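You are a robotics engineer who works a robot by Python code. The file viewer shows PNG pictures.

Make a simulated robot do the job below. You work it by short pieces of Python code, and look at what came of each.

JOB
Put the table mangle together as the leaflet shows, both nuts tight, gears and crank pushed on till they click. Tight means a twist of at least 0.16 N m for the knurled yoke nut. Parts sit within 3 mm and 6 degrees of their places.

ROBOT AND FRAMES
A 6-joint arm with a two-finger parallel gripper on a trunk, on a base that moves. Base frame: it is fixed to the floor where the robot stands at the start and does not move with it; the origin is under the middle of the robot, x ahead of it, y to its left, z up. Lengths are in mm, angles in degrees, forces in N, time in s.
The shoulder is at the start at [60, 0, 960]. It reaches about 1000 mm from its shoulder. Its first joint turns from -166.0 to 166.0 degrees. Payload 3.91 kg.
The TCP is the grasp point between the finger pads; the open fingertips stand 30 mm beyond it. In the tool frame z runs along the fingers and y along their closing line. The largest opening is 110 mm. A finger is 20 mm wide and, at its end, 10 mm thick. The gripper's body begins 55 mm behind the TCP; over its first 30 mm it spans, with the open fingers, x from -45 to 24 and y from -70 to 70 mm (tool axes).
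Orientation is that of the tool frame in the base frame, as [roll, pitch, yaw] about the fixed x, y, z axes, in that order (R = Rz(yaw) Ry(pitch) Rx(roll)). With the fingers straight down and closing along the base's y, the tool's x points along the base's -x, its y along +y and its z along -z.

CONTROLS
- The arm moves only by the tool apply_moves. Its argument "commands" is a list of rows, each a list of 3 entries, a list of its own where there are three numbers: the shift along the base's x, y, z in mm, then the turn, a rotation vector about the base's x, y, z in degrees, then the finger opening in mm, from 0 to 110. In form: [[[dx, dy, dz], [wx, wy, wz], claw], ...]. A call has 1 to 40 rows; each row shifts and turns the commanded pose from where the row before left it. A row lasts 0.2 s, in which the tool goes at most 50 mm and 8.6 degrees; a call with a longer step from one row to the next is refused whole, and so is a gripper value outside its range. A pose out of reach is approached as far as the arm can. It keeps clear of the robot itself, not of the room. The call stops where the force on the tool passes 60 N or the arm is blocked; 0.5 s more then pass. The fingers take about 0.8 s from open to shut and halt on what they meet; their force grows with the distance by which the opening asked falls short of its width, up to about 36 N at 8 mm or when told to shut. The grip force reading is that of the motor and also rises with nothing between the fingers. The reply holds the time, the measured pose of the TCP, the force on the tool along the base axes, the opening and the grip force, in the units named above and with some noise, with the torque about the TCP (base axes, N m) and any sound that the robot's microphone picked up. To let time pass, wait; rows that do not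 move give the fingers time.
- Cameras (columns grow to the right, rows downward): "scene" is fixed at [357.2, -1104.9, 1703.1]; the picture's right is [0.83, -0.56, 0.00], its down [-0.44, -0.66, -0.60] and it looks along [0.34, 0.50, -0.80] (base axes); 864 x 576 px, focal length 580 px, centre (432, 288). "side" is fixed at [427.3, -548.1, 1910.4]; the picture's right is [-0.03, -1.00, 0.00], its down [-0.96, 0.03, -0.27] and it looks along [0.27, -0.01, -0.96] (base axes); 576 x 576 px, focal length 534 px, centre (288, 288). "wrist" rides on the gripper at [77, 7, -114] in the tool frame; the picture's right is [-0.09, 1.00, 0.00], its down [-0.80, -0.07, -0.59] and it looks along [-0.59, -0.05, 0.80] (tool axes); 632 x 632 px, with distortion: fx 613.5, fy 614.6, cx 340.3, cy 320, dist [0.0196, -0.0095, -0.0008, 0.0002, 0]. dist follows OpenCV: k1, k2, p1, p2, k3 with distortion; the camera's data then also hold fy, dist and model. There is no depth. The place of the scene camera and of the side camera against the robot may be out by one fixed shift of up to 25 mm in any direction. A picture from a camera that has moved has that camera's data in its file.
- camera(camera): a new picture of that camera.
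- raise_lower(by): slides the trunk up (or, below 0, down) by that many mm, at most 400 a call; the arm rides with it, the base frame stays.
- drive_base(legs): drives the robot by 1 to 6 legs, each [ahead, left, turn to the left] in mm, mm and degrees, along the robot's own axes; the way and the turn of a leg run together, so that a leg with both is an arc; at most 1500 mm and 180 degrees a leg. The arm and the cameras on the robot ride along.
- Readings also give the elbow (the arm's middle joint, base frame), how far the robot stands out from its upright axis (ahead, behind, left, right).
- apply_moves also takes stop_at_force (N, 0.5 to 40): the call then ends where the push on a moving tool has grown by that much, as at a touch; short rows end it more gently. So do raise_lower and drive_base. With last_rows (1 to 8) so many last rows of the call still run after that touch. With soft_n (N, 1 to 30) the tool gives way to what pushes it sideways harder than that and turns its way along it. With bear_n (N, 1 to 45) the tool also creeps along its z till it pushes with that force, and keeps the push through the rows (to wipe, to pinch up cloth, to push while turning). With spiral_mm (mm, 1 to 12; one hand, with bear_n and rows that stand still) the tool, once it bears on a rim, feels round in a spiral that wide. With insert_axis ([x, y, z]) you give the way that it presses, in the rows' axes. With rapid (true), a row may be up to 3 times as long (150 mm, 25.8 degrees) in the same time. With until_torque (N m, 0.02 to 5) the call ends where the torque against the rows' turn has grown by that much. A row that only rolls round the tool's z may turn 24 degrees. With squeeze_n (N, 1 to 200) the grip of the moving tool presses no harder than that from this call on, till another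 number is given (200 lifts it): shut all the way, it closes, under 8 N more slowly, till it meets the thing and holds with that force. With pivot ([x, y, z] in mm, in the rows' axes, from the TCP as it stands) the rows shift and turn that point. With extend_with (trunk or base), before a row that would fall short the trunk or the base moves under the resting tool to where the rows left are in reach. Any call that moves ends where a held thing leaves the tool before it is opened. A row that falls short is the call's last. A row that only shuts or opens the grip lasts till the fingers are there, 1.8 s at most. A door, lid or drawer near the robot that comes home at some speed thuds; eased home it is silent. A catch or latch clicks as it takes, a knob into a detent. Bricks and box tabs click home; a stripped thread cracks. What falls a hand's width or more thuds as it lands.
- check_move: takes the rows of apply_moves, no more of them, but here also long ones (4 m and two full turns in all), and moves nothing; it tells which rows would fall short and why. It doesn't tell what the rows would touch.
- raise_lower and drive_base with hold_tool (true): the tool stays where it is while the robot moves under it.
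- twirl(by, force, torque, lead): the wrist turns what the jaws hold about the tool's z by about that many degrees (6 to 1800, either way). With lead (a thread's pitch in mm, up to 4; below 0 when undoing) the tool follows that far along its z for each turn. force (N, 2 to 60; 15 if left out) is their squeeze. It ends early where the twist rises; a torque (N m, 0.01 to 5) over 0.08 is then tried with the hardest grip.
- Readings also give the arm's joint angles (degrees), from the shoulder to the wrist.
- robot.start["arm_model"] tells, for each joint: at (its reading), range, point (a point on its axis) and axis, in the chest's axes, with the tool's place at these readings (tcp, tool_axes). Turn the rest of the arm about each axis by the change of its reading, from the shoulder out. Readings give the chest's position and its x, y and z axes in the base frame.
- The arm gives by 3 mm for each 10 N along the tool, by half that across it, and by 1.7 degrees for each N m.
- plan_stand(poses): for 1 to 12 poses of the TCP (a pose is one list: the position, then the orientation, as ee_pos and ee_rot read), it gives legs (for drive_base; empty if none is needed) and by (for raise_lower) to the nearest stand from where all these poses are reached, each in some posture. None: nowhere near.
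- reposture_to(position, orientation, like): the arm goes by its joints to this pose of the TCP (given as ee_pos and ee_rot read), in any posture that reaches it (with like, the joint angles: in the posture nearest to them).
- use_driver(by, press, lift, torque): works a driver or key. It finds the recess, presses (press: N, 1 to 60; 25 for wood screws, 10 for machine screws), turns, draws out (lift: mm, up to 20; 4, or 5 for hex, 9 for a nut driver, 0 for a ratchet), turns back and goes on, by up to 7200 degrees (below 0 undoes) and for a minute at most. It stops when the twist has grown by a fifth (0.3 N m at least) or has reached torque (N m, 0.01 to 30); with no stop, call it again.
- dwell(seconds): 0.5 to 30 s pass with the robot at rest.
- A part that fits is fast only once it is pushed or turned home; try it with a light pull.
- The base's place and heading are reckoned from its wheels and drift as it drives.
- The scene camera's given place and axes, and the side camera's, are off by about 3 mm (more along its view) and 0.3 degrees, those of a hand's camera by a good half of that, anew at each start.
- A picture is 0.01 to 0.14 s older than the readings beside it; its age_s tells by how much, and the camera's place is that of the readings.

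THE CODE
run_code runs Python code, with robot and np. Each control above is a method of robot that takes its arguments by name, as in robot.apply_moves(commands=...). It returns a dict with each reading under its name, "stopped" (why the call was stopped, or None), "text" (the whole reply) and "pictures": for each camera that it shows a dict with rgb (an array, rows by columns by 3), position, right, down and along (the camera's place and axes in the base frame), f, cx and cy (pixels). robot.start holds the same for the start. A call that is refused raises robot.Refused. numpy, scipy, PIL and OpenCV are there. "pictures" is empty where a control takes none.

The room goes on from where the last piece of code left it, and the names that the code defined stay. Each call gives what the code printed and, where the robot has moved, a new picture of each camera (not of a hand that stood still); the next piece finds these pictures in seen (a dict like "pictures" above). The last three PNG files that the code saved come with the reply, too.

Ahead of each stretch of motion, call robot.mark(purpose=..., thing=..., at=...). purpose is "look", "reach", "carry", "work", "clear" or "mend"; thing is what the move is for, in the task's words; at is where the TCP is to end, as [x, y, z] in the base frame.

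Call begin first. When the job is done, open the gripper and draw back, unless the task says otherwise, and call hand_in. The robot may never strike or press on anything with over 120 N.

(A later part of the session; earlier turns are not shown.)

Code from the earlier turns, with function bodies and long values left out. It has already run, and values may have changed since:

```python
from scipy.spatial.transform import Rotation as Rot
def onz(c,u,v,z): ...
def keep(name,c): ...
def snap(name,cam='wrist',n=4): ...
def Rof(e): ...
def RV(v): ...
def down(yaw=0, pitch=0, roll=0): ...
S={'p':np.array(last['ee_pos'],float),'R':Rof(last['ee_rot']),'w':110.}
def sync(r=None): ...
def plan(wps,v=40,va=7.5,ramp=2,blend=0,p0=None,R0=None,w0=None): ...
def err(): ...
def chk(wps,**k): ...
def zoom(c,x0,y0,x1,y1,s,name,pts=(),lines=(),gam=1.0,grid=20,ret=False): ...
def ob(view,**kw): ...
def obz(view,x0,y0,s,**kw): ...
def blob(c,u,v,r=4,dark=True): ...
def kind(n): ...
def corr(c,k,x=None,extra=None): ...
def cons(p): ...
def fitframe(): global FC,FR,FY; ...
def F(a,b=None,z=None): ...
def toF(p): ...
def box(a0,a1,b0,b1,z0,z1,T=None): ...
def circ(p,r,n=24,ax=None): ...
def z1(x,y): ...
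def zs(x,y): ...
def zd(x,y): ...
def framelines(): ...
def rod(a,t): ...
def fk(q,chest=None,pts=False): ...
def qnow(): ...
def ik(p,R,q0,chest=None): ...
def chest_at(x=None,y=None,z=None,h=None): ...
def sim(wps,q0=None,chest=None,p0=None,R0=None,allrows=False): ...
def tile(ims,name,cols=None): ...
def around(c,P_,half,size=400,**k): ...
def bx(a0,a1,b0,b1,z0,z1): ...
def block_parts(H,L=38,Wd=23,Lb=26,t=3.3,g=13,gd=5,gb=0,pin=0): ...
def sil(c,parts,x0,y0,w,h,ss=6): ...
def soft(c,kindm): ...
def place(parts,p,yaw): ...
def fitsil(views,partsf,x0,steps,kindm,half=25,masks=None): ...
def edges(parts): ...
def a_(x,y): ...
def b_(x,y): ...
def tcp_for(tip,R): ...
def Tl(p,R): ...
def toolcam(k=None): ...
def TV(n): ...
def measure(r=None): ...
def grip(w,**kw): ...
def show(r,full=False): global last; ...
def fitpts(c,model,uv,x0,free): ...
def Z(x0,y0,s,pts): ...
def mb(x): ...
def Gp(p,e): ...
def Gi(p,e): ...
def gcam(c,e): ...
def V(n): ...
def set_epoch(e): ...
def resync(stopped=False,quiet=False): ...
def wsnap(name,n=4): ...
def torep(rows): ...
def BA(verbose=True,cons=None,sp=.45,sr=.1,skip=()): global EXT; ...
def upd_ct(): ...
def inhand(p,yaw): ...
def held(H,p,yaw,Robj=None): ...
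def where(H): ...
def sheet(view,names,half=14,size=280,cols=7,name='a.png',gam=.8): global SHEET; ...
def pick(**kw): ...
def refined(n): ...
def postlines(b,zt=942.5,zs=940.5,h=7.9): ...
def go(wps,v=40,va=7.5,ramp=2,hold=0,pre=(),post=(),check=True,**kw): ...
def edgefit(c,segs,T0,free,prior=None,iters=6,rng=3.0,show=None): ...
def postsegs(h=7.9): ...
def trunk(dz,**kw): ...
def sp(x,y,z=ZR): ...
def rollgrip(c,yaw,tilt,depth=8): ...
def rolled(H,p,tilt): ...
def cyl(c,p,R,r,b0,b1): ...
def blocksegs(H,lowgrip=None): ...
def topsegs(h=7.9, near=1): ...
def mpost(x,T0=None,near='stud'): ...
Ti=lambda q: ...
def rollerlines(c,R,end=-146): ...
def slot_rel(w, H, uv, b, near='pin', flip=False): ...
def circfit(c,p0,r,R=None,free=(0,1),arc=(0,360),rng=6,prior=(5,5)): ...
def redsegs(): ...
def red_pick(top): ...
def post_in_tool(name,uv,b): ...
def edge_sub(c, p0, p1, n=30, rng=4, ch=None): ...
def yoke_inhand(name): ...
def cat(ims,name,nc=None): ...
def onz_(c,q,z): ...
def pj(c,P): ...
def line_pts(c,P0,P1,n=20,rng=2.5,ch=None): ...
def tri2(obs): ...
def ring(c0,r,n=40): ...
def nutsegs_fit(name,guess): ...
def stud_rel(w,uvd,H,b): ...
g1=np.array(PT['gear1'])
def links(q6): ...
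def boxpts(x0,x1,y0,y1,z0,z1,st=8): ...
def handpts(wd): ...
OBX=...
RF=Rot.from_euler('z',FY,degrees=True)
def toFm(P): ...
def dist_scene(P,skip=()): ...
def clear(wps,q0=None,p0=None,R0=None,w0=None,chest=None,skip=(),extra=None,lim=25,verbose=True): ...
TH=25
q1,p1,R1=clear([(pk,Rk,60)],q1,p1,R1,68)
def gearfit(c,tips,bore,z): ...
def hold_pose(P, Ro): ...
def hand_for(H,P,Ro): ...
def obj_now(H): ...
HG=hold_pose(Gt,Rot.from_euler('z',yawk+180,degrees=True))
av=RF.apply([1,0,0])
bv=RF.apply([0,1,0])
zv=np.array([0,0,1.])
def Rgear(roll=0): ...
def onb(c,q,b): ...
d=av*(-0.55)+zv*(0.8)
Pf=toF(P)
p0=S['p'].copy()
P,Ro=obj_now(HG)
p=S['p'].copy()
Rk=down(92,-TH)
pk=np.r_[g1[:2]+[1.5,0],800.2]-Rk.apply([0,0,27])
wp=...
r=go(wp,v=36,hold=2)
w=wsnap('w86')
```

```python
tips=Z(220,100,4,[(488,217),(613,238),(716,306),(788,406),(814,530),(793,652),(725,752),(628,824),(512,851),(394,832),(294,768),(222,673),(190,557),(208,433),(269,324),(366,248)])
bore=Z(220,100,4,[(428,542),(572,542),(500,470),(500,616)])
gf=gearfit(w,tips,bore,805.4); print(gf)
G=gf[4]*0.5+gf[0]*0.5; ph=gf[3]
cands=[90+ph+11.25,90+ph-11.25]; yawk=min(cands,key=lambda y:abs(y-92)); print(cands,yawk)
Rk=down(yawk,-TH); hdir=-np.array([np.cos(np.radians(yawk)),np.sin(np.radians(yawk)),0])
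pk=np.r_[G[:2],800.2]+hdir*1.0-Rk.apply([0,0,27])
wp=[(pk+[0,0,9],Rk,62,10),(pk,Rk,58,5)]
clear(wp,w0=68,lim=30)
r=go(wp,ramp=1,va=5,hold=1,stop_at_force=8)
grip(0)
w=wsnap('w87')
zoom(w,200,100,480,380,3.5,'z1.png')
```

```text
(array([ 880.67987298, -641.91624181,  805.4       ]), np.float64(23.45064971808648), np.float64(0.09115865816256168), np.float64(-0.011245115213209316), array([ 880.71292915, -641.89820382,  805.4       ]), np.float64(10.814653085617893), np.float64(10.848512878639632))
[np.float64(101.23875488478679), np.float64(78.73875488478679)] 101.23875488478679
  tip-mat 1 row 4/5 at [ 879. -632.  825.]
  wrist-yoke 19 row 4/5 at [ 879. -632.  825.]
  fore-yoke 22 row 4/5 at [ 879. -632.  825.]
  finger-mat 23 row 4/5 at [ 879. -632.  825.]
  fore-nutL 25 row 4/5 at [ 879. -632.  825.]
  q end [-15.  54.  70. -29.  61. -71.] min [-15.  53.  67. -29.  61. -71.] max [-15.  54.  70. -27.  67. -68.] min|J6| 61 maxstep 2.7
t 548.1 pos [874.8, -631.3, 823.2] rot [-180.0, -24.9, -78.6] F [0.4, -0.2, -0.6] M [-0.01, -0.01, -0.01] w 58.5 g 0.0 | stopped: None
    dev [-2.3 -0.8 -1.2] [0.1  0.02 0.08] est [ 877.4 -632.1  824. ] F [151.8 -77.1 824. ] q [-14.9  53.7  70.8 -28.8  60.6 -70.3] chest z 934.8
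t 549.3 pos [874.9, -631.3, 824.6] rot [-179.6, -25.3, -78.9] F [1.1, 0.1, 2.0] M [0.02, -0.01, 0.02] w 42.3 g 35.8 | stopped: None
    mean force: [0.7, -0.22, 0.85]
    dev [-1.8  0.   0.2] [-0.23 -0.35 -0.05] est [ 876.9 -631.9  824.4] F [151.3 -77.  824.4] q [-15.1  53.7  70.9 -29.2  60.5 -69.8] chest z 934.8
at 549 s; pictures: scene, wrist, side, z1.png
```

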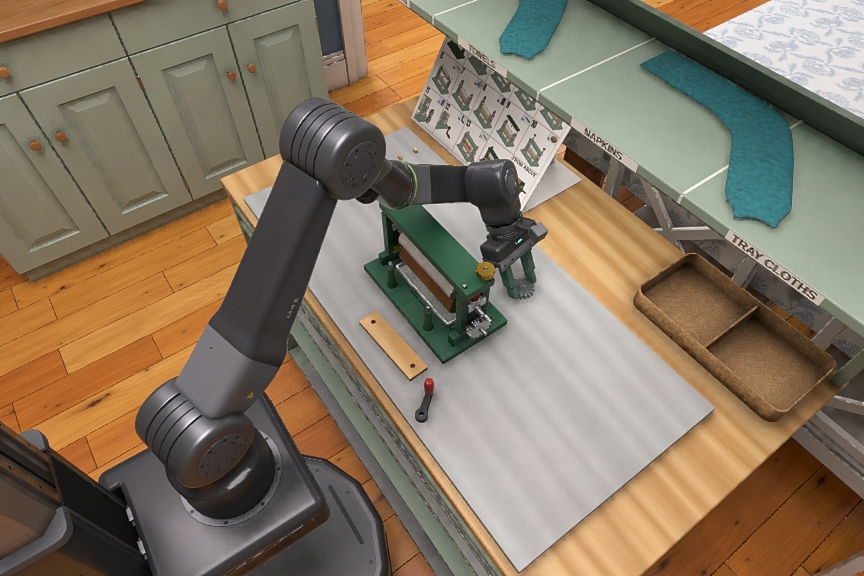

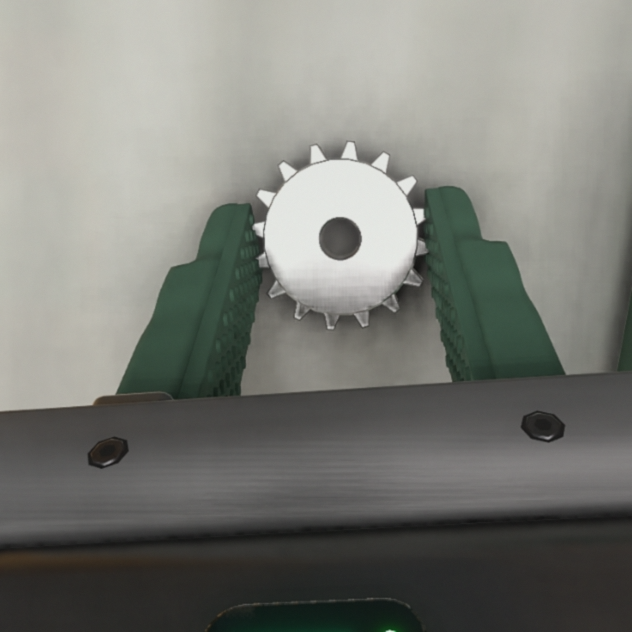

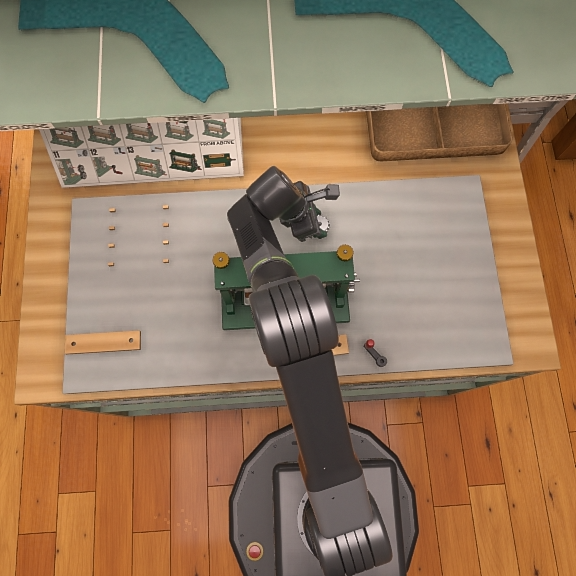

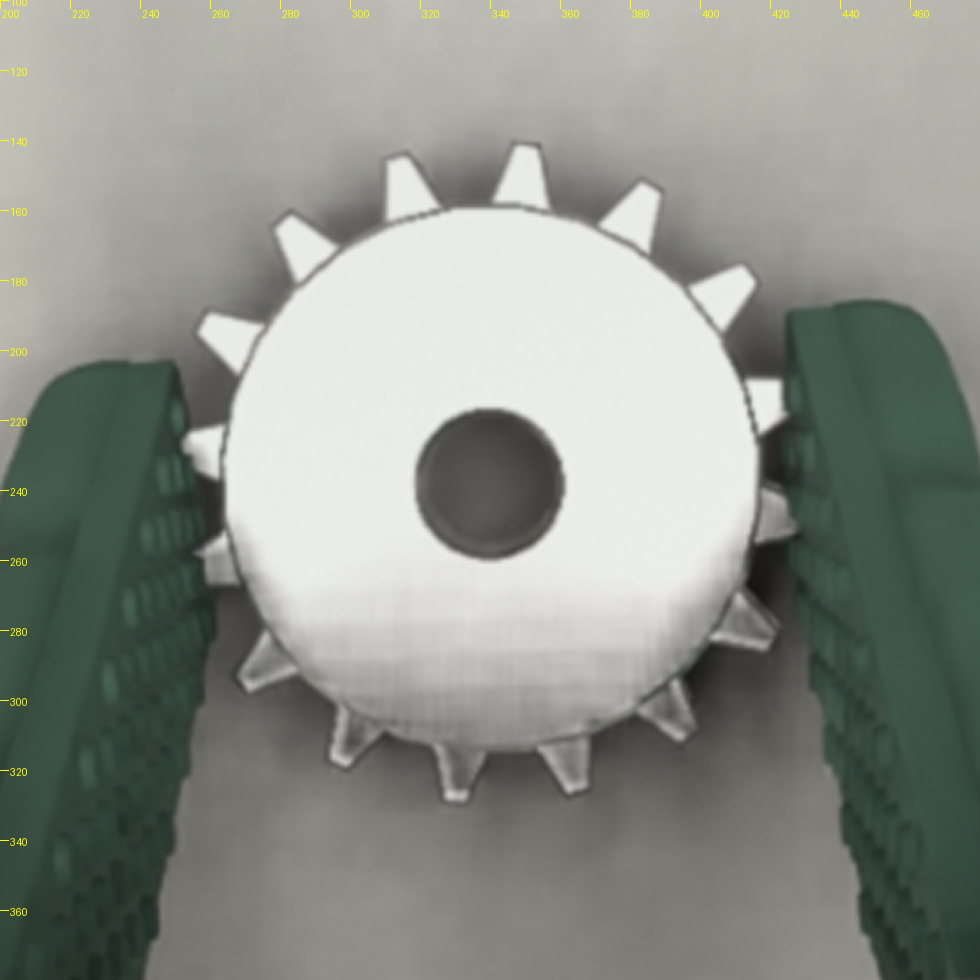

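```python
Gt=onz_(w,(340.0,238.3),805.4)
HG2=hold_pose(Gt,Rot.from_euler('z',yawk+180,degrees=True)); print(Gt,HG2[0],HG2[1].as_euler('xyz',degrees=True))
HG=(HG2[0],HG[1])
pq,Rq=hand_for(HG,F(1.8,-164.0,900.0),Rgear(11.25)); print(pq)
p=S['p'].copy()
wp=[(p+[0,0,20],None,None,12),(np.array([868,-715,868.]),down(96,-6),None),(np.array([812,-780,895.]),down(92,32),None),(pq+[16,-26,2],Rot.from_rotvec(bv*9,degrees=True)*down(92,60),None),(pq,Rq,None,10)]
gp=np.array([HG[0]+HG[1].apply([24*np.cos(a),24*np.sin(a),z]) for a in np.linspace(0,6.28,16) for z in (0,-13)])
OBX['gearlo']=(-24,24,-143,-129,833,881); OBX['shaftlo']=(-4,4,-158,-143,853,861)
clear(wp,w0=43,extra=gp,lim=30)
robot.mark(purpose="carry",thing="gear 2",at=[float(x) for x in pq.round()])
r=go(wp,v=36,hold=2)
w=wsnap('w88')
print(toF(obj_now(HG)[0]))
zoom(w,200,20,480,340,3,'z1.png',gam=0.7)
zoom(w,305,200,375,270,12,'z2.png',gam=0.6)
```

```text
[ 879.22288873 -642.53829758  805.4       ] [ 1.74015877 -0.12168842 21.79611839] [179.79538788 -25.17372356  -0.00692705]
[ 732.9979263  -742.84851473  910.59341501]
  held-gearlo 8 row 27/28 at [ 733. -743.  911.]
  held-mat 12 row 0/28 at [ 877. -632.  836.]
  tip-mat 12 row 0/28 at [ 877. -632.  836.]
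  held-shaftlo 15 row 26/28 at [ 738. -751.  911.]
  tip-gearlo 17 row 27/28 at [ 733. -743.  911.]
  wrist-yoke 23 row 0/28 at [ 877. -632.  836.]
  held-colR 25 row 27/28 at [ 733. -743.  911.]
  tip-colR 25 row 27/28 at [ 733. -743.  911.]
  fore-yoke 28 row 0/28 at [ 877. -632.  836.]
  tip-shaftlo 29 row 27/28 at [ 733. -743.  911.]
  fore-nutL 30 row 0/28 at [ 877. -632.  836.]
  wrist-shelf 30 row 12/28 at [ 837. -751.  883.]
  q end [  26.   49.   68.   52.  104. -117.] min [ -15.   47.   61.  -29.   62. -118.] max [ 26.  53.  70.  52. 104. -71.] min|J6| 62 maxstep 4.3
t 554.2 pos [731.3, -742.7, 910.5] rot [155.4, 62.6, -110.1] F [-1.0, 0.0, -0.5] M [0.0, -0.01, 0.0] w 42.3 g 35.6 | stopped: None
    mean force: [-0.09, 0.12, -1.25]
    dev [ 0.2  0.1 -0.5] [-0.28 -0.21  0.12] est [ 733.1 -742.8  910.3] F [   3.9 -183.   910.3] q [  25.4   49.    69.    52.2  103.2 -117.7] chest z 936.2
[   1.91365252 -163.98426855  899.67698698]
at 554 s; pictures: scene, wrist, side, z1.png, z2.png
```

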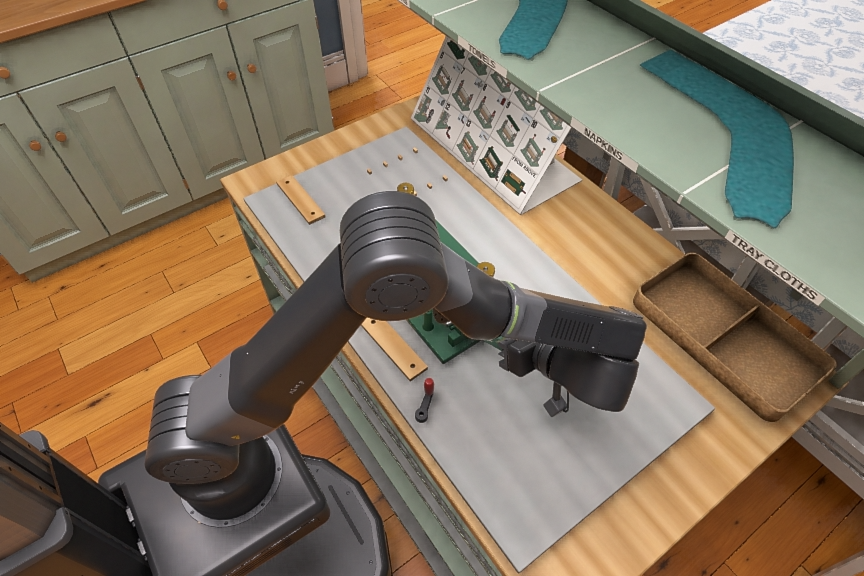

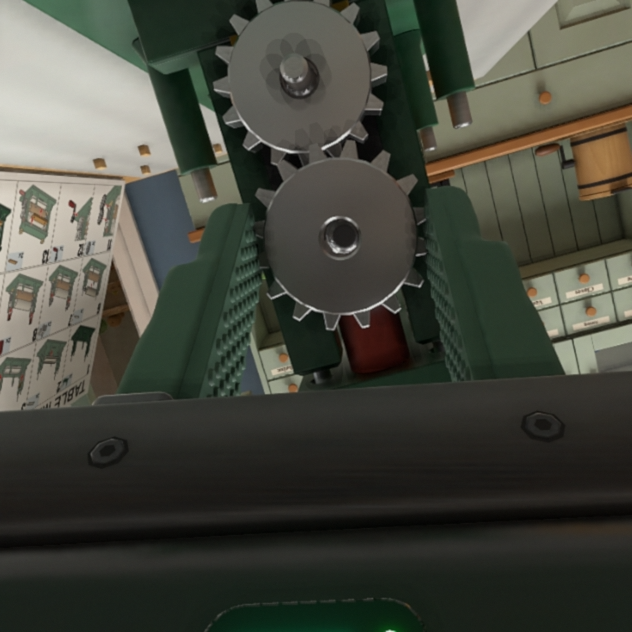

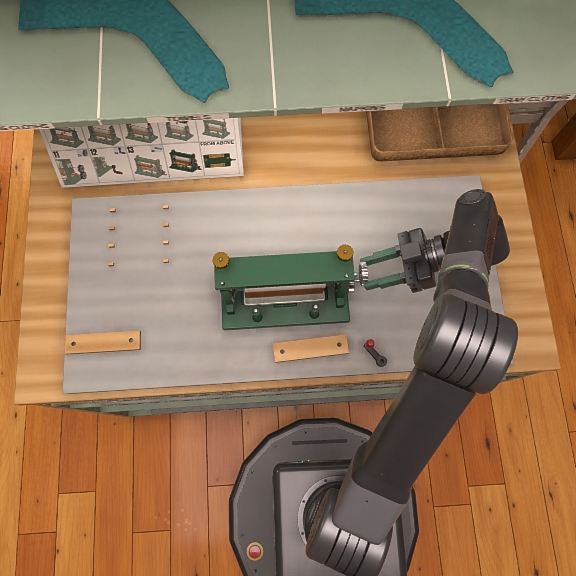

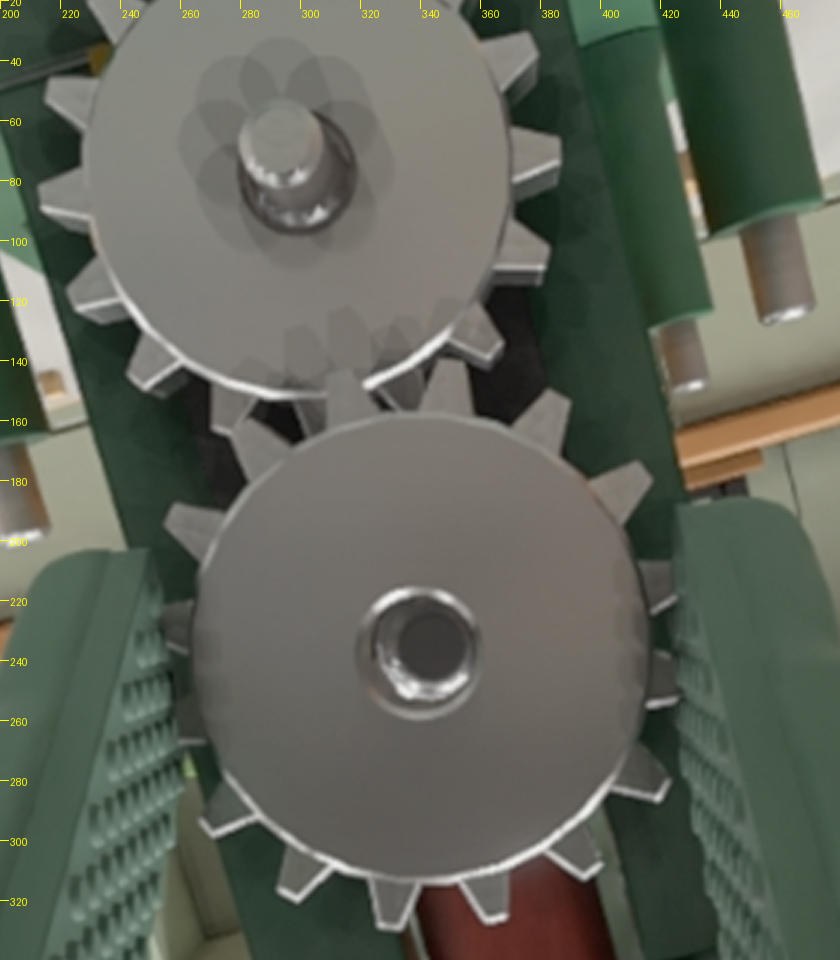

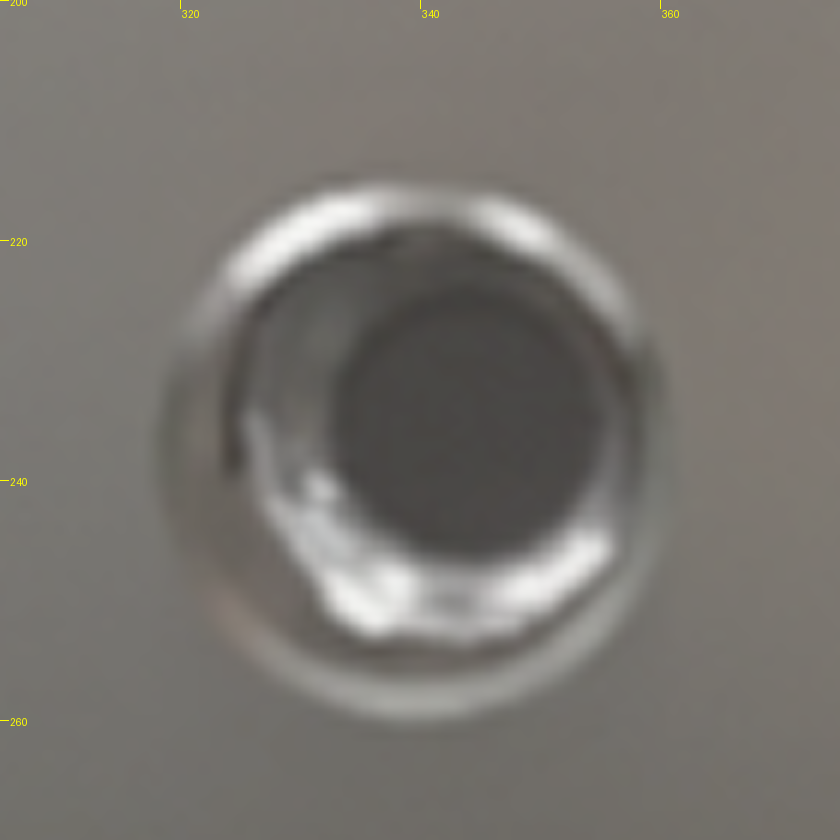

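```python
P,Ro=obj_now(HG); Pf=toF(P); axf=RF.inv().apply(Ro.apply([0,0,-1])); print('gear',Pf,axf)
B=onb(w,(339.6,237.8),Pf[1]); T=onb(w,(344.1,235.5),-144.3); print('bore',B,'tip',T, T-B-axf*19.7)
lo=Z(200,20,3,[(535,44),(560,150),(547,262),(492,355),(218,425),(135,380),(72,303),(40,195),(48,87)])
Lc=onb(w,(299,77.5),-142.3); print('lower centre',Lc)
ang=lambda q,C,b: np.degrees(np.arctan2(onb(w,q,b)[0]-C[0],onb(w,q,b)[2]-C[2]))
a1=np.array([ang(q,Lc,-142.3) for q in lo]); print(a1.round(1), np.degrees(np.angle(np.exp(1j*16*np.radians(a1)).mean()))/16)
up=Z(200,20,3,[(342,371),(453,362),(562,395),(647,470),(170,512),(207,830),(288,896),(391,930),(495,922),(593,872),(665,792)])
a2=np.array([ang(q,B,Pf[1]) for q in up]); print(a2.round(1), np.degrees(np.angle(np.exp(1j*16*np.radians(a2)).mean()))/16)
```

```text
gear [   1.91365252 -163.98426855  899.67698698] [-0.0015057   0.99999256 -0.00355172]
bore [   1.99189315 -163.98426855  899.52300072] tip [   1.71119006 -144.3         900.25168236] [-0.25104087 -0.01558487  0.79865043]
lower centre [   2.1772602  -142.3         856.09214733]
[-100.6  -78.4  -55.3  -32.5   35.    56.2   77.7  101.4  123.9] -10.863027195738399
[-179.7 -157.5 -135.  -112.8  134.9   66.1   44.3   21.5   -0.3  -23.2  -45.2] -0.3994892533052889
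at 554 s; pictures: none, as the robot has not moved
```

```python
robot.mark(purpose="work",thing="gear 2",at=[float(x) for x in (S['p']+bv*21.7).round()])
p0=S['p'].copy(); d=av*(-0.3)+zv*(0.8)
r=go([(p0+d+bv*3,None,None,2),(p0+d+bv*13,None,None,2)],ramp=0,stop_at_force=8)
Pf=toF(obj_now(HG)[0]); print('gear',Pf)
if not r['stopped'] and abs(r['wrist_force'][1])<5:
    r=go([(S['p']+bv*16.5,None,None,2)],ramp=0,stop_at_force=25)
    print('gear',toF(obj_now(HG)[0]))
w=wsnap('w89')
zoom(w,200,20,480,340,3,'z1.png',gam=0.7)
zoom(w,305,200,375,270,12,'z2.png',gam=0.6)
```

```text
t 555.9 pos [731.8, -728.9, 910.3] rot [155.4, 62.6, -110.0] F [0.1, -0.4, -2.0] M [-0.05, 0.02, 0.0] w 42.6 g 35.8 | stopped: None
    dev [ 0.2  0.7 -0.6] [-0.2  -0.16  0.17] est [ 732.4 -729.5  910.9] F [   3.6 -169.6  910.9] q [  24.2   48.2   70.3   52.8  102.  -117.4] chest z 936.2
gear [   1.64315028 -150.64347217  900.26400396]
t 558.2 pos [730.5, -719.2, 911.2] rot [154.8, 62.1, -110.9] F [-0.4, -15.7, -2.4] M [-0.25, 0.07, -0.04] w 42.3 g 35.7 | stopped: None
    heard: snap
    dev [ 0.4 -7.   0. ] [-0.48  0.29 -0.27] est [ 732.3 -720.2  911.1] F [   3.8 -160.3  911.1] q [  23.2   47.6   71.3   53.2  100.8 -116.7] chest z 935.6
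gear [   1.84226691 -141.42260398  900.35799535]
at 558 s; pictures: scene, wrist, side, z1.png, z2.png
```

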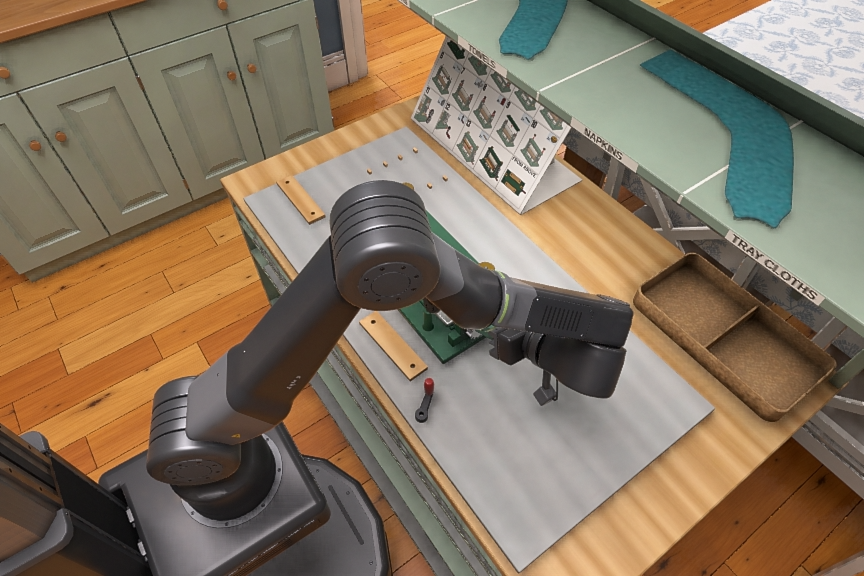

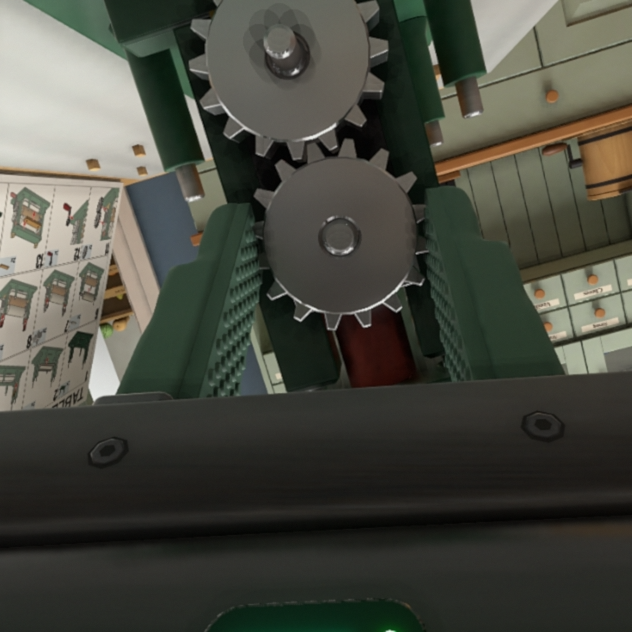

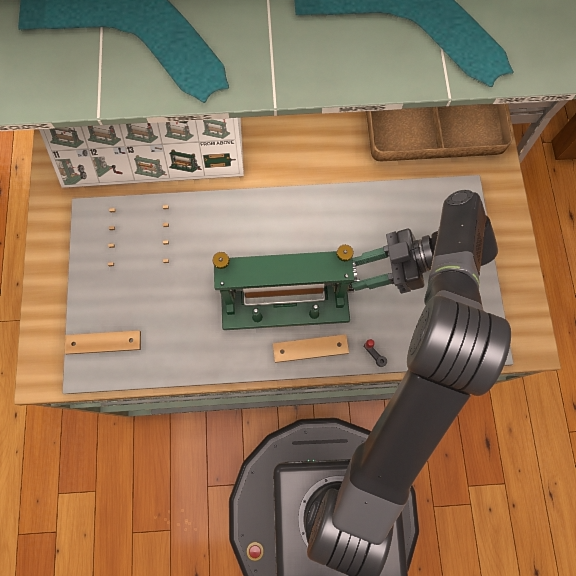

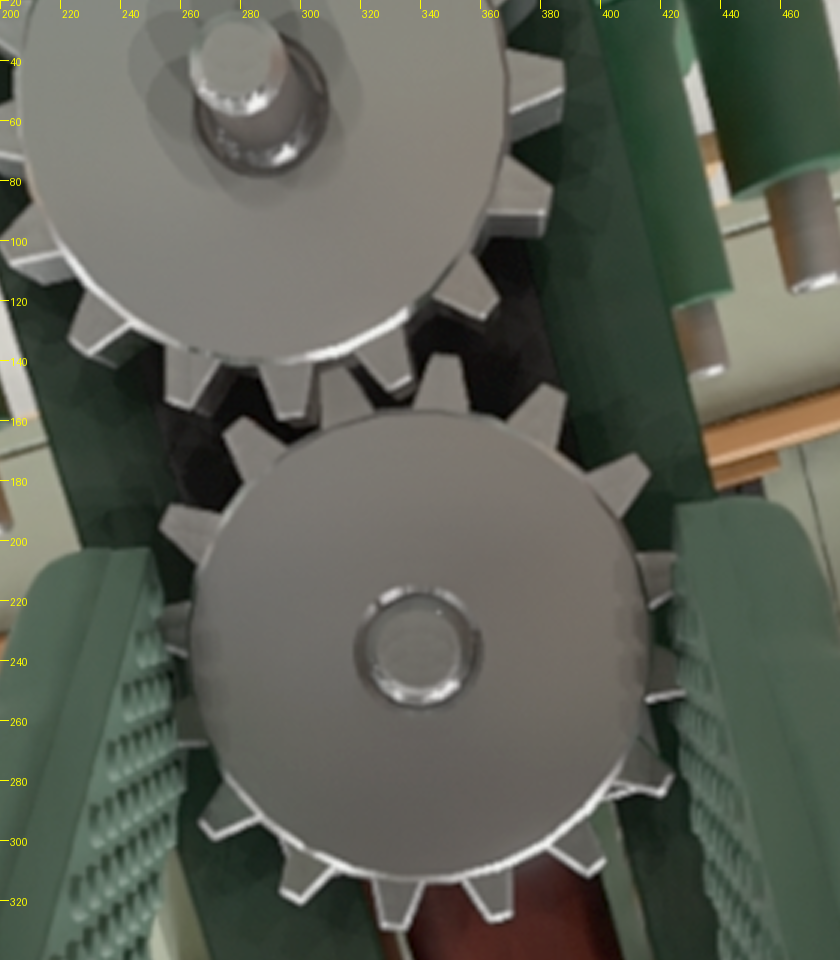

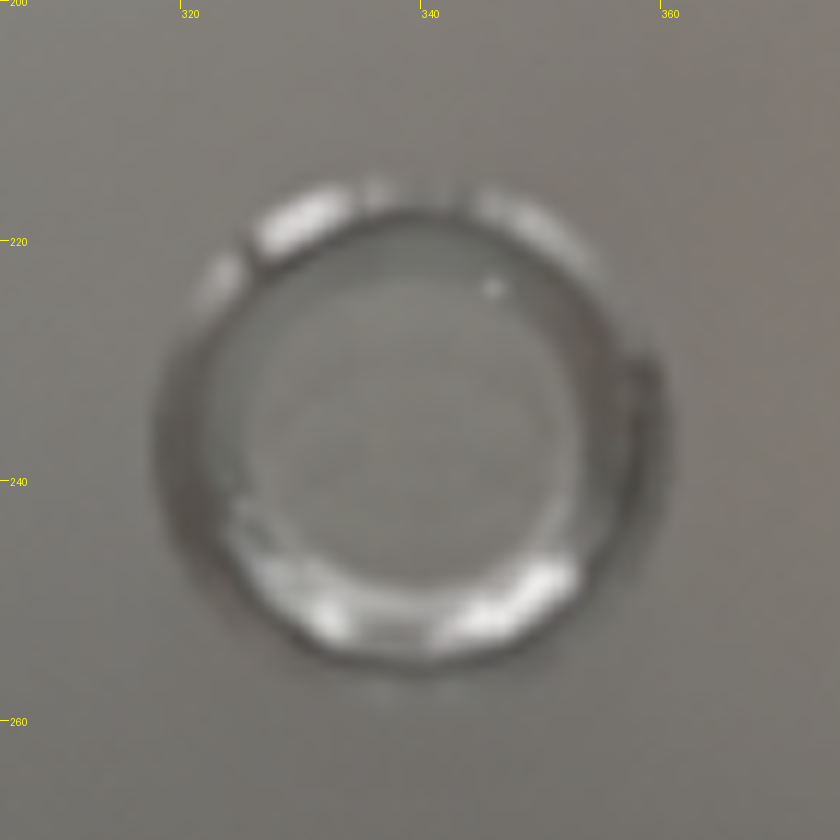

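```python
p0=S['p'].copy()
r=go([(p0-bv*9.8,None,None,3)],ramp=0,hold=2)
print(toF(obj_now(HG)[0]))
snap('side_c','side',6); snap('scene_c','scene',6)
sc=V('scene_c'); sd=V('side_c')
cat([zoom(sc,400,370,450,430,12,'t.png',ret=True),zoom(sd,355,325,405,385,12,'t.png',ret=True)],'z1.png')
```

```text
t 559.5 pos [730.9, -721.4, 910.2] rot [154.7, 62.6, -111.1] F [0.2, 1.8, -2.8] M [-0.08, 0.0, -0.12] w 42.4 g 35.4 | stopped: None
    mean force: [0.55, 2.99, -2.87]
    dev [-0.9  8.6 -0.9] [ 0.47 -0.13 -0.05] est [ 731.7 -721.4  910.2] F [   3.2 -161.5  910.2] q [  23.7   47.9   71.1   53.4  101.3 -117.1] chest z 936.0
[   1.315692   -142.49976034  899.61000331]
at 560 s; pictures: scene, wrist, side, z1.png
```

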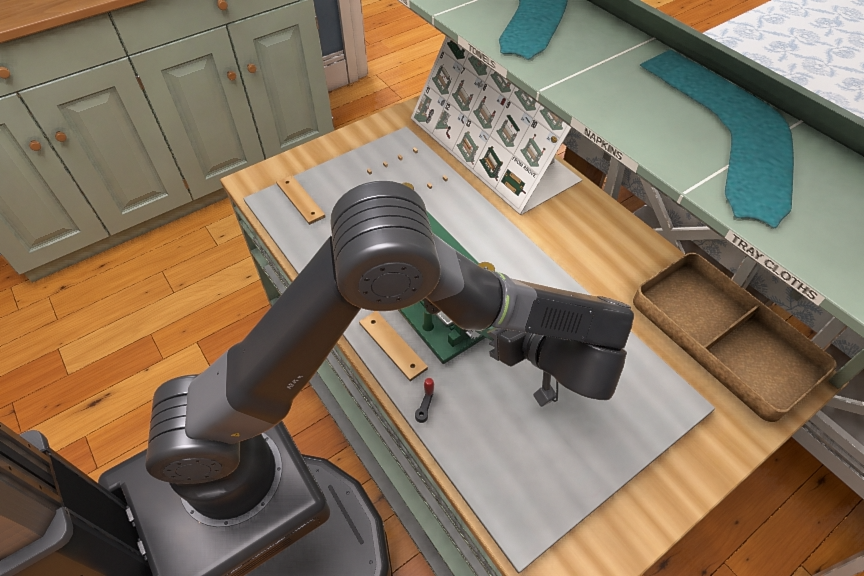

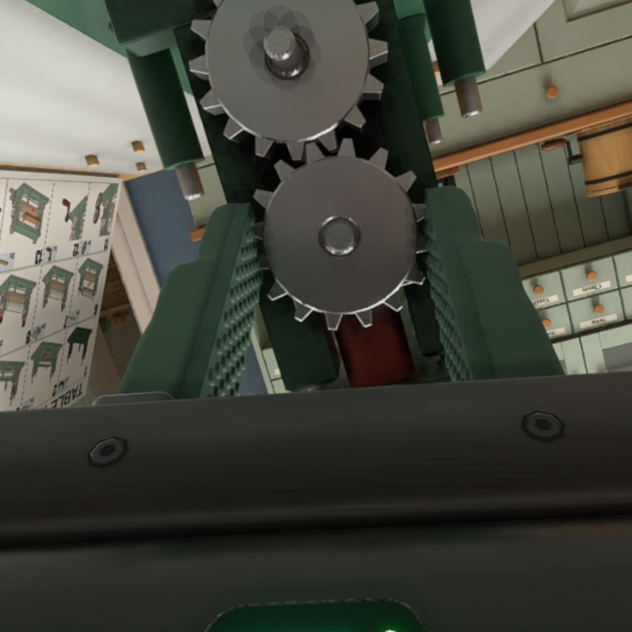

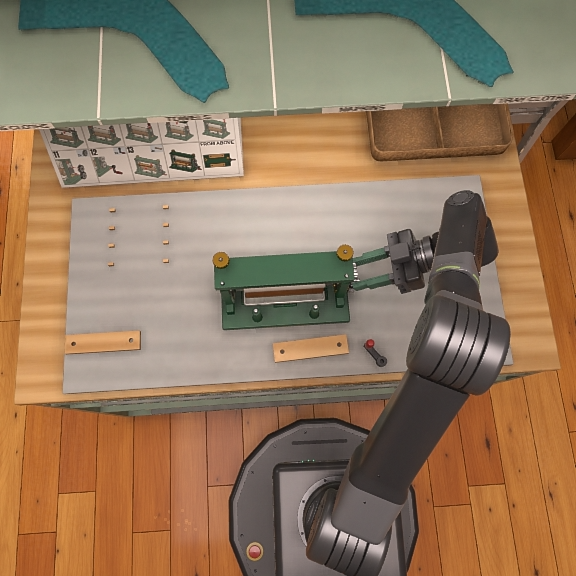

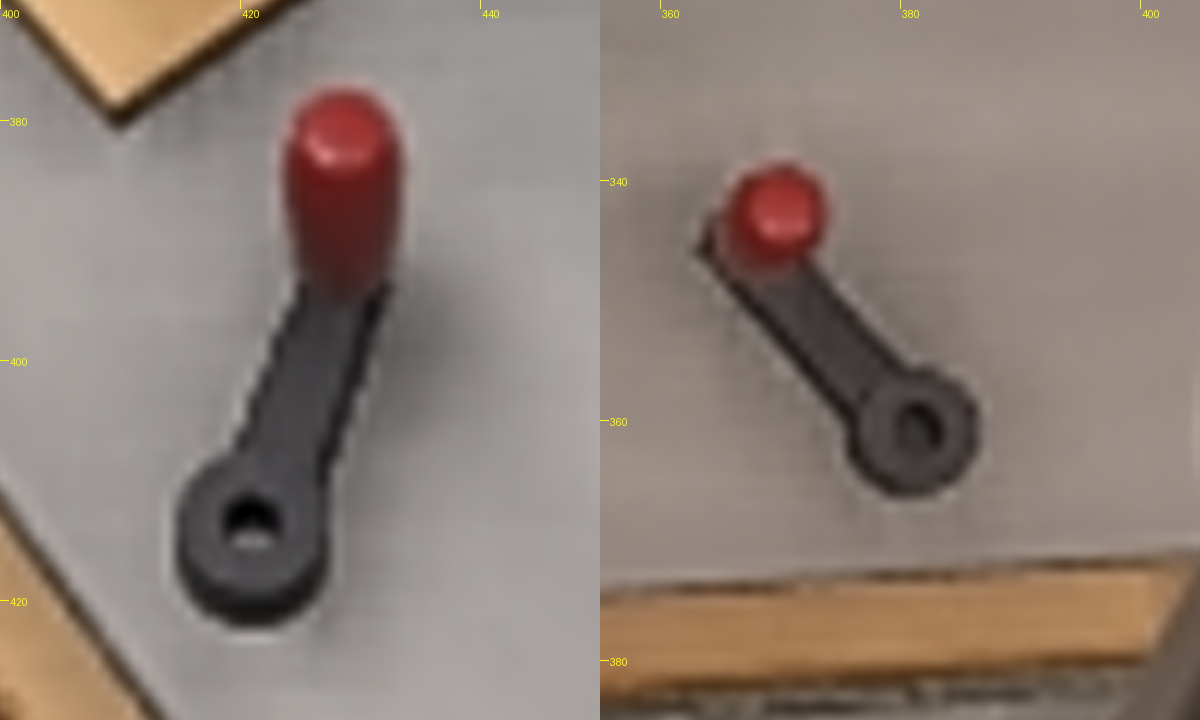

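```python
hub,e1=tri2([(sc,(421.0,413.3)),(sd,(381.4,360.6))]); han,e2=tri2([(sc,(428.6,381.0)),(sd,(370.2,342.4))]); print(hub,e1,han,e2)
hv=han-hub; az=np.degrees(np.arctan2(hv[1],hv[0])); print(np.hypot(*hv[:2]),az)
print('hub dia',np.linalg.norm(onz_(sc,(414.7,414),hub[2])-onz_(sc,(427.4,414),hub[2])))
OBX['gearhi']=(-24,24,-143,-129,877,925)
yawk=az+180
for TH_ in (25,18):
  for cz in (936,):
    Rk=down(yawk,-TH_); pk=np.r_[hub[:2],800]-Rk.apply([0,0,27])
    for q0 in (qnow(),np.array([30,10,130,0,20,110.]),np.array([30,10,130,0,20,-170.]),np.array([30,10,130,90,20,20.]),np.array([30,10,130,-90,20,-160.])):
        q,e=ik(pk,Rk,q0); P,A,T=links(q); print(TH_,q.round(),round(e,2))
```

```text
[ 567.97282584 -757.6222628   806.56469139] [array([ 0.04, -0.02]), array([-0.  ,  0.03])] [ 600.68650114 -731.10560701  843.88071226] [array([-0.08,  0.04]), array([ 0.01, -0.07])]
42.11077755444825 39.02711537188671
hub dia 21.126899892701996
25 [  27.   24.  117.   42.   35. -279.] 0.0
25 [ 27.  24. 117.  42.  35.  81.] 0.0
25 [  27.   24.  117.   42.   35. -279.] 0.0
25 [ 27.  24. 117.  42.  35.  81.] 0.0
25 [  27.   24.  117.   42.   35. -279.] 0.0
18 [  20.   23.  118.   29.   33. -262.] 0.0
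18 [ 20.  23. 118.  29.  33.  98.] 0.0
18 [  20.   23.  118.   29.   33. -262.] 0.0
18 [ 20.  23. 118.  29.  33.  98.] 0.0
18 [  20.   23.  118.   29.   33. -262.] 0.0
at 560 s; pictures: none, as the robot has not moved
```

```python
def fkw(q,ref=None):
    o=fk(q); return o[0],o[1]
print(fk(qnow()),S['p'])
def jpath(pa,Ra,qa,pb,Rb,qb_guess,n=8,wd=None,lift=0,bulge=(0,0,0)):
    qa=ik(pa,Ra,qa)[0]; qb=ik(pb,Rb,qb_guess)[0]; out=[]
    for s in np.linspace(0,1,n+1)[1:-1]:
        p,R=fkw(qa+(qb-qa)*s); pl=pa+(pb-pa)*s+np.array(bulge)*np.sin(np.pi*s)
        out.append((pl,R,wd))
    return out,qb
Rk=down(yawk,-25); hdir=np.array([np.cos(np.radians(az)),np.sin(np.radians(az)),0])
pk=np.r_[hub[:2],800.2]+hdir*2.5-Rk.apply([0,0,27]); ph=pk+[0,0,34]
pa=S['p']-bv*32+[0,0,3]; Ra=S['R']
mid,qb=jpath(pa,Ra,qnow(),ph+[0,0,25],Rk,np.array([27,24,117,42,35,81.]),8,44,bulge=(0,-35,8))
hf=toF(han); OBX['handle']=(hf[0]-9,hf[0]+9,hf[1]-9,hf[1]+9,792,845)
wp=[(pa,None,60,16)]+mid+[(ph+[0,0,25],Rk,40),(ph,Rk,40,14)]
q1,p1,R1=clear(wp,w0=60,lim=40)
q1,p1,R1=clear([(pk,Rk,32)],q1,p1,R1,40,lim=30)
rows,_=plan(wp,v=36,va=8,w0=60); print(len(rows))
```

```text
(array([ 730.13741284, -720.17733866,  911.44205169]), array([[-0.16444498, -0.98023395, -0.10956203],
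       [-0.4290336 , -0.028928  ,  0.90277107],
       [-0.88817553,  0.19548638, -0.41585108]])) [ 731.73191785 -721.36243632  910.24445303]
Traceback (most recent call last):
  File "code156", line 16, in <module>
    q1,p1,R1=clear(wp,w0=60,lim=40)
             ~~~~~^^^^^^^^^^^^^^^^^
  File "code138", line 46, in clear
    rows,end=plan(wps,v=15,va=4,ramp=0,p0=p,R0=R,w0=S['w'] if w0 is None else w0)
             ~~~~^^^^^^^^^^^^^^^^^^^^^^^^^^^^^^^^^^^^^^^^^^^^^^^^^^^^^^^^^^^^^^^^
  File "code5", line 27, in plan
    d=max(np.linalg.norm(q-Ps[-1])/vv,np.degrees((Q*Rs[-1].inv()).magnitude())/va,1e-3)
                                                  ~^~~~~~~~~~~~~
TypeError: unsupported operand type(s) for *: 'float' and 'scipy.spatial.transform._rotation.Rotation'
at 560 s; pictures: none, as the robot has not moved
```

```python
def fkw(q):
    o=fk(q); return o[0],Rot.from_matrix(o[1])
mid,qb=jpath(pa,Ra,qnow(),ph+[0,0,25],Rk,np.array([27,24,117,42,35,81.]),8,44,bulge=(0,-35,8))
wp=[(pa,None,60,16)]+mid+[(ph+[0,0,25],Rk,40),(ph,Rk,40,14)]
q1,p1,R1=clear(wp,w0=60,lim=40)
q1,p1,R1=clear([(pk,Rk,32)],q1,p1,R1,40,lim=30)
rows,_=plan(wp,v=36,va=8,w0=60); print(len(rows))
print(chk(wp))
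```

```text
tip-gearhi 4 row 0/59 at [ 732. -737.  912.]
  tip-gearlo 13 row 0/59 at [ 732. -737.  912.]
  tip-colR 19 row 0/59 at [ 732. -737.  912.]
  tip-handle 25 row 58/59 at [ 561. -763.  859.]
  finger-gearhi 25 row 0/59 at [ 732. -737.  912.]
  tip-shaftlo 32 row 4/59 at [ 724. -759.  913.]
  tip-yoke 34 row 0/59 at [ 732. -737.  912.]
  tip-mat 35 row 58/59 at [ 561. -763.  859.]
  finger-handle 35 row 58/59 at [ 561. -763.  859.]
  finger-gearlo 37 row 0/59 at [ 732. -737.  912.]
  q end [ 25.  18. 117.  36.  40.  89.] min [  25.   14.   68.   33.   40. -117.] max [ 32.  49. 117.  53. 104.  93.] min|J6| 40 maxstep 4.7
  tip-mat 1 row 2/3 at [ 561. -763.  825.]
  tip-handle 22 row 2/3 at [ 561. -763.  825.]
  finger-mat 23 row 2/3 at [ 561. -763.  825.]
  q end [ 26.  24. 117.  42.  35.  81.] min [ 26.  20. 117.  38.  35.  81.] max [ 26.  24. 117.  42.  38.  87.] min|J6| 35 maxstep 2.7
33
35 every row is in reach
None
at 560 s; pictures: scene, wrist, side
```

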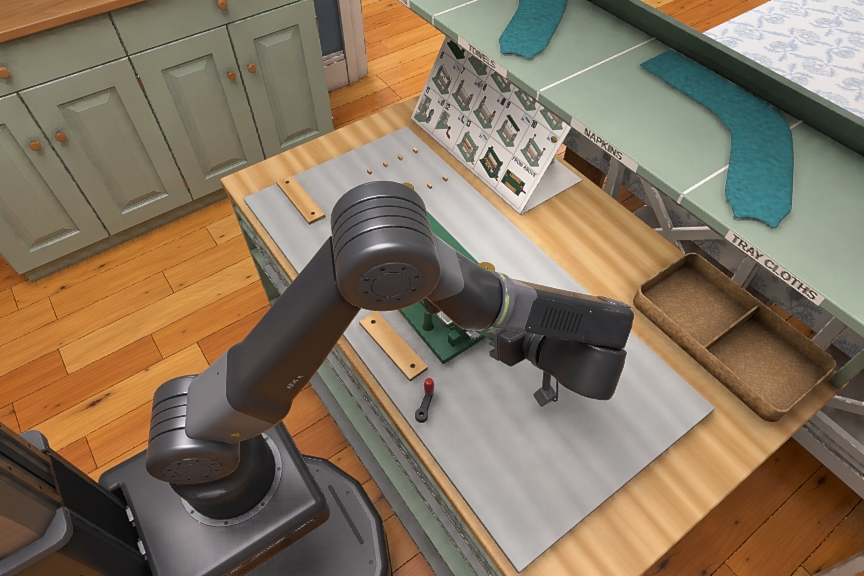

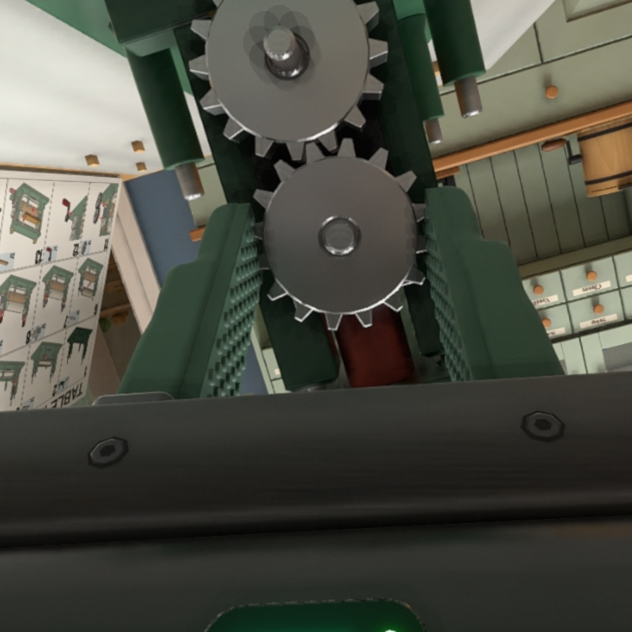

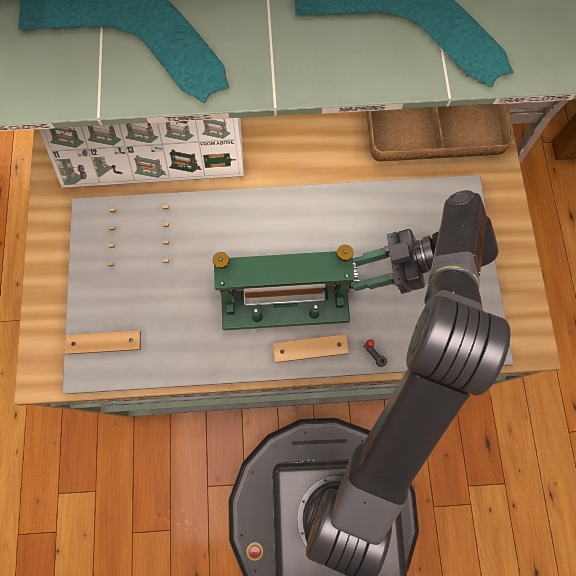

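```python
robot.mark(purpose="clear",thing="gear 2",at=[float(x) for x in pa.round()])
grip(60); resync(True,True)
robot.mark(purpose="reach",thing="crank",at=[float(x) for x in pk.round()])
wp=[(S['p']-bv*32+[0,0,3],None,60,16)]+mid+[(ph+[0,0,25],Rk,40),(ph,Rk,40,14)]
r=go(wp,v=36,va=8,hold=2)
w=wsnap('w90')
zoom(w,220,20,460,320,3.2,'z1.png',gam=0.7)
```

```text
t 560.4 pos [730.4, -722.2, 911.8] rot [154.7, 62.7, -110.8] F [0.1, -0.5, 0.9] M [-0.01, -0.02, 0.02] w 60.3 g 0.1 | stopped: None
    mean force: [0.56, 1.3, -1.73]
    dev [-0.2 -1.5  2. ] [ 0.07 -0.06  0.33] est [ 731.6 -722.2  911.3] F [   3.1 -162.3  911.3] q [  23.7   47.9   70.9   53.2  101.7 -117. ] chest z 934.7
t 568.0 pos [559.7, -762.9, 860.3] rot [180.0, -25.1, 39.0] F [-0.2, 1.5, 0.2] M [0.0, 0.0, -0.02] w 40.1 g 0.1 | stopped: None
    mean force: [0.04, 0.03, -0.01]
    dev [-0.4 -1.4  0.9] [ 0.07 -0.07 -0.  ] est [ 560.8 -764.   859.2] F [-169.  -198.5  859.2] q [ 25.3  17.9 116.6  36.5  39.8  88.8] chest z 935.8
at 568 s; pictures: scene, wrist, side, z1.png
```

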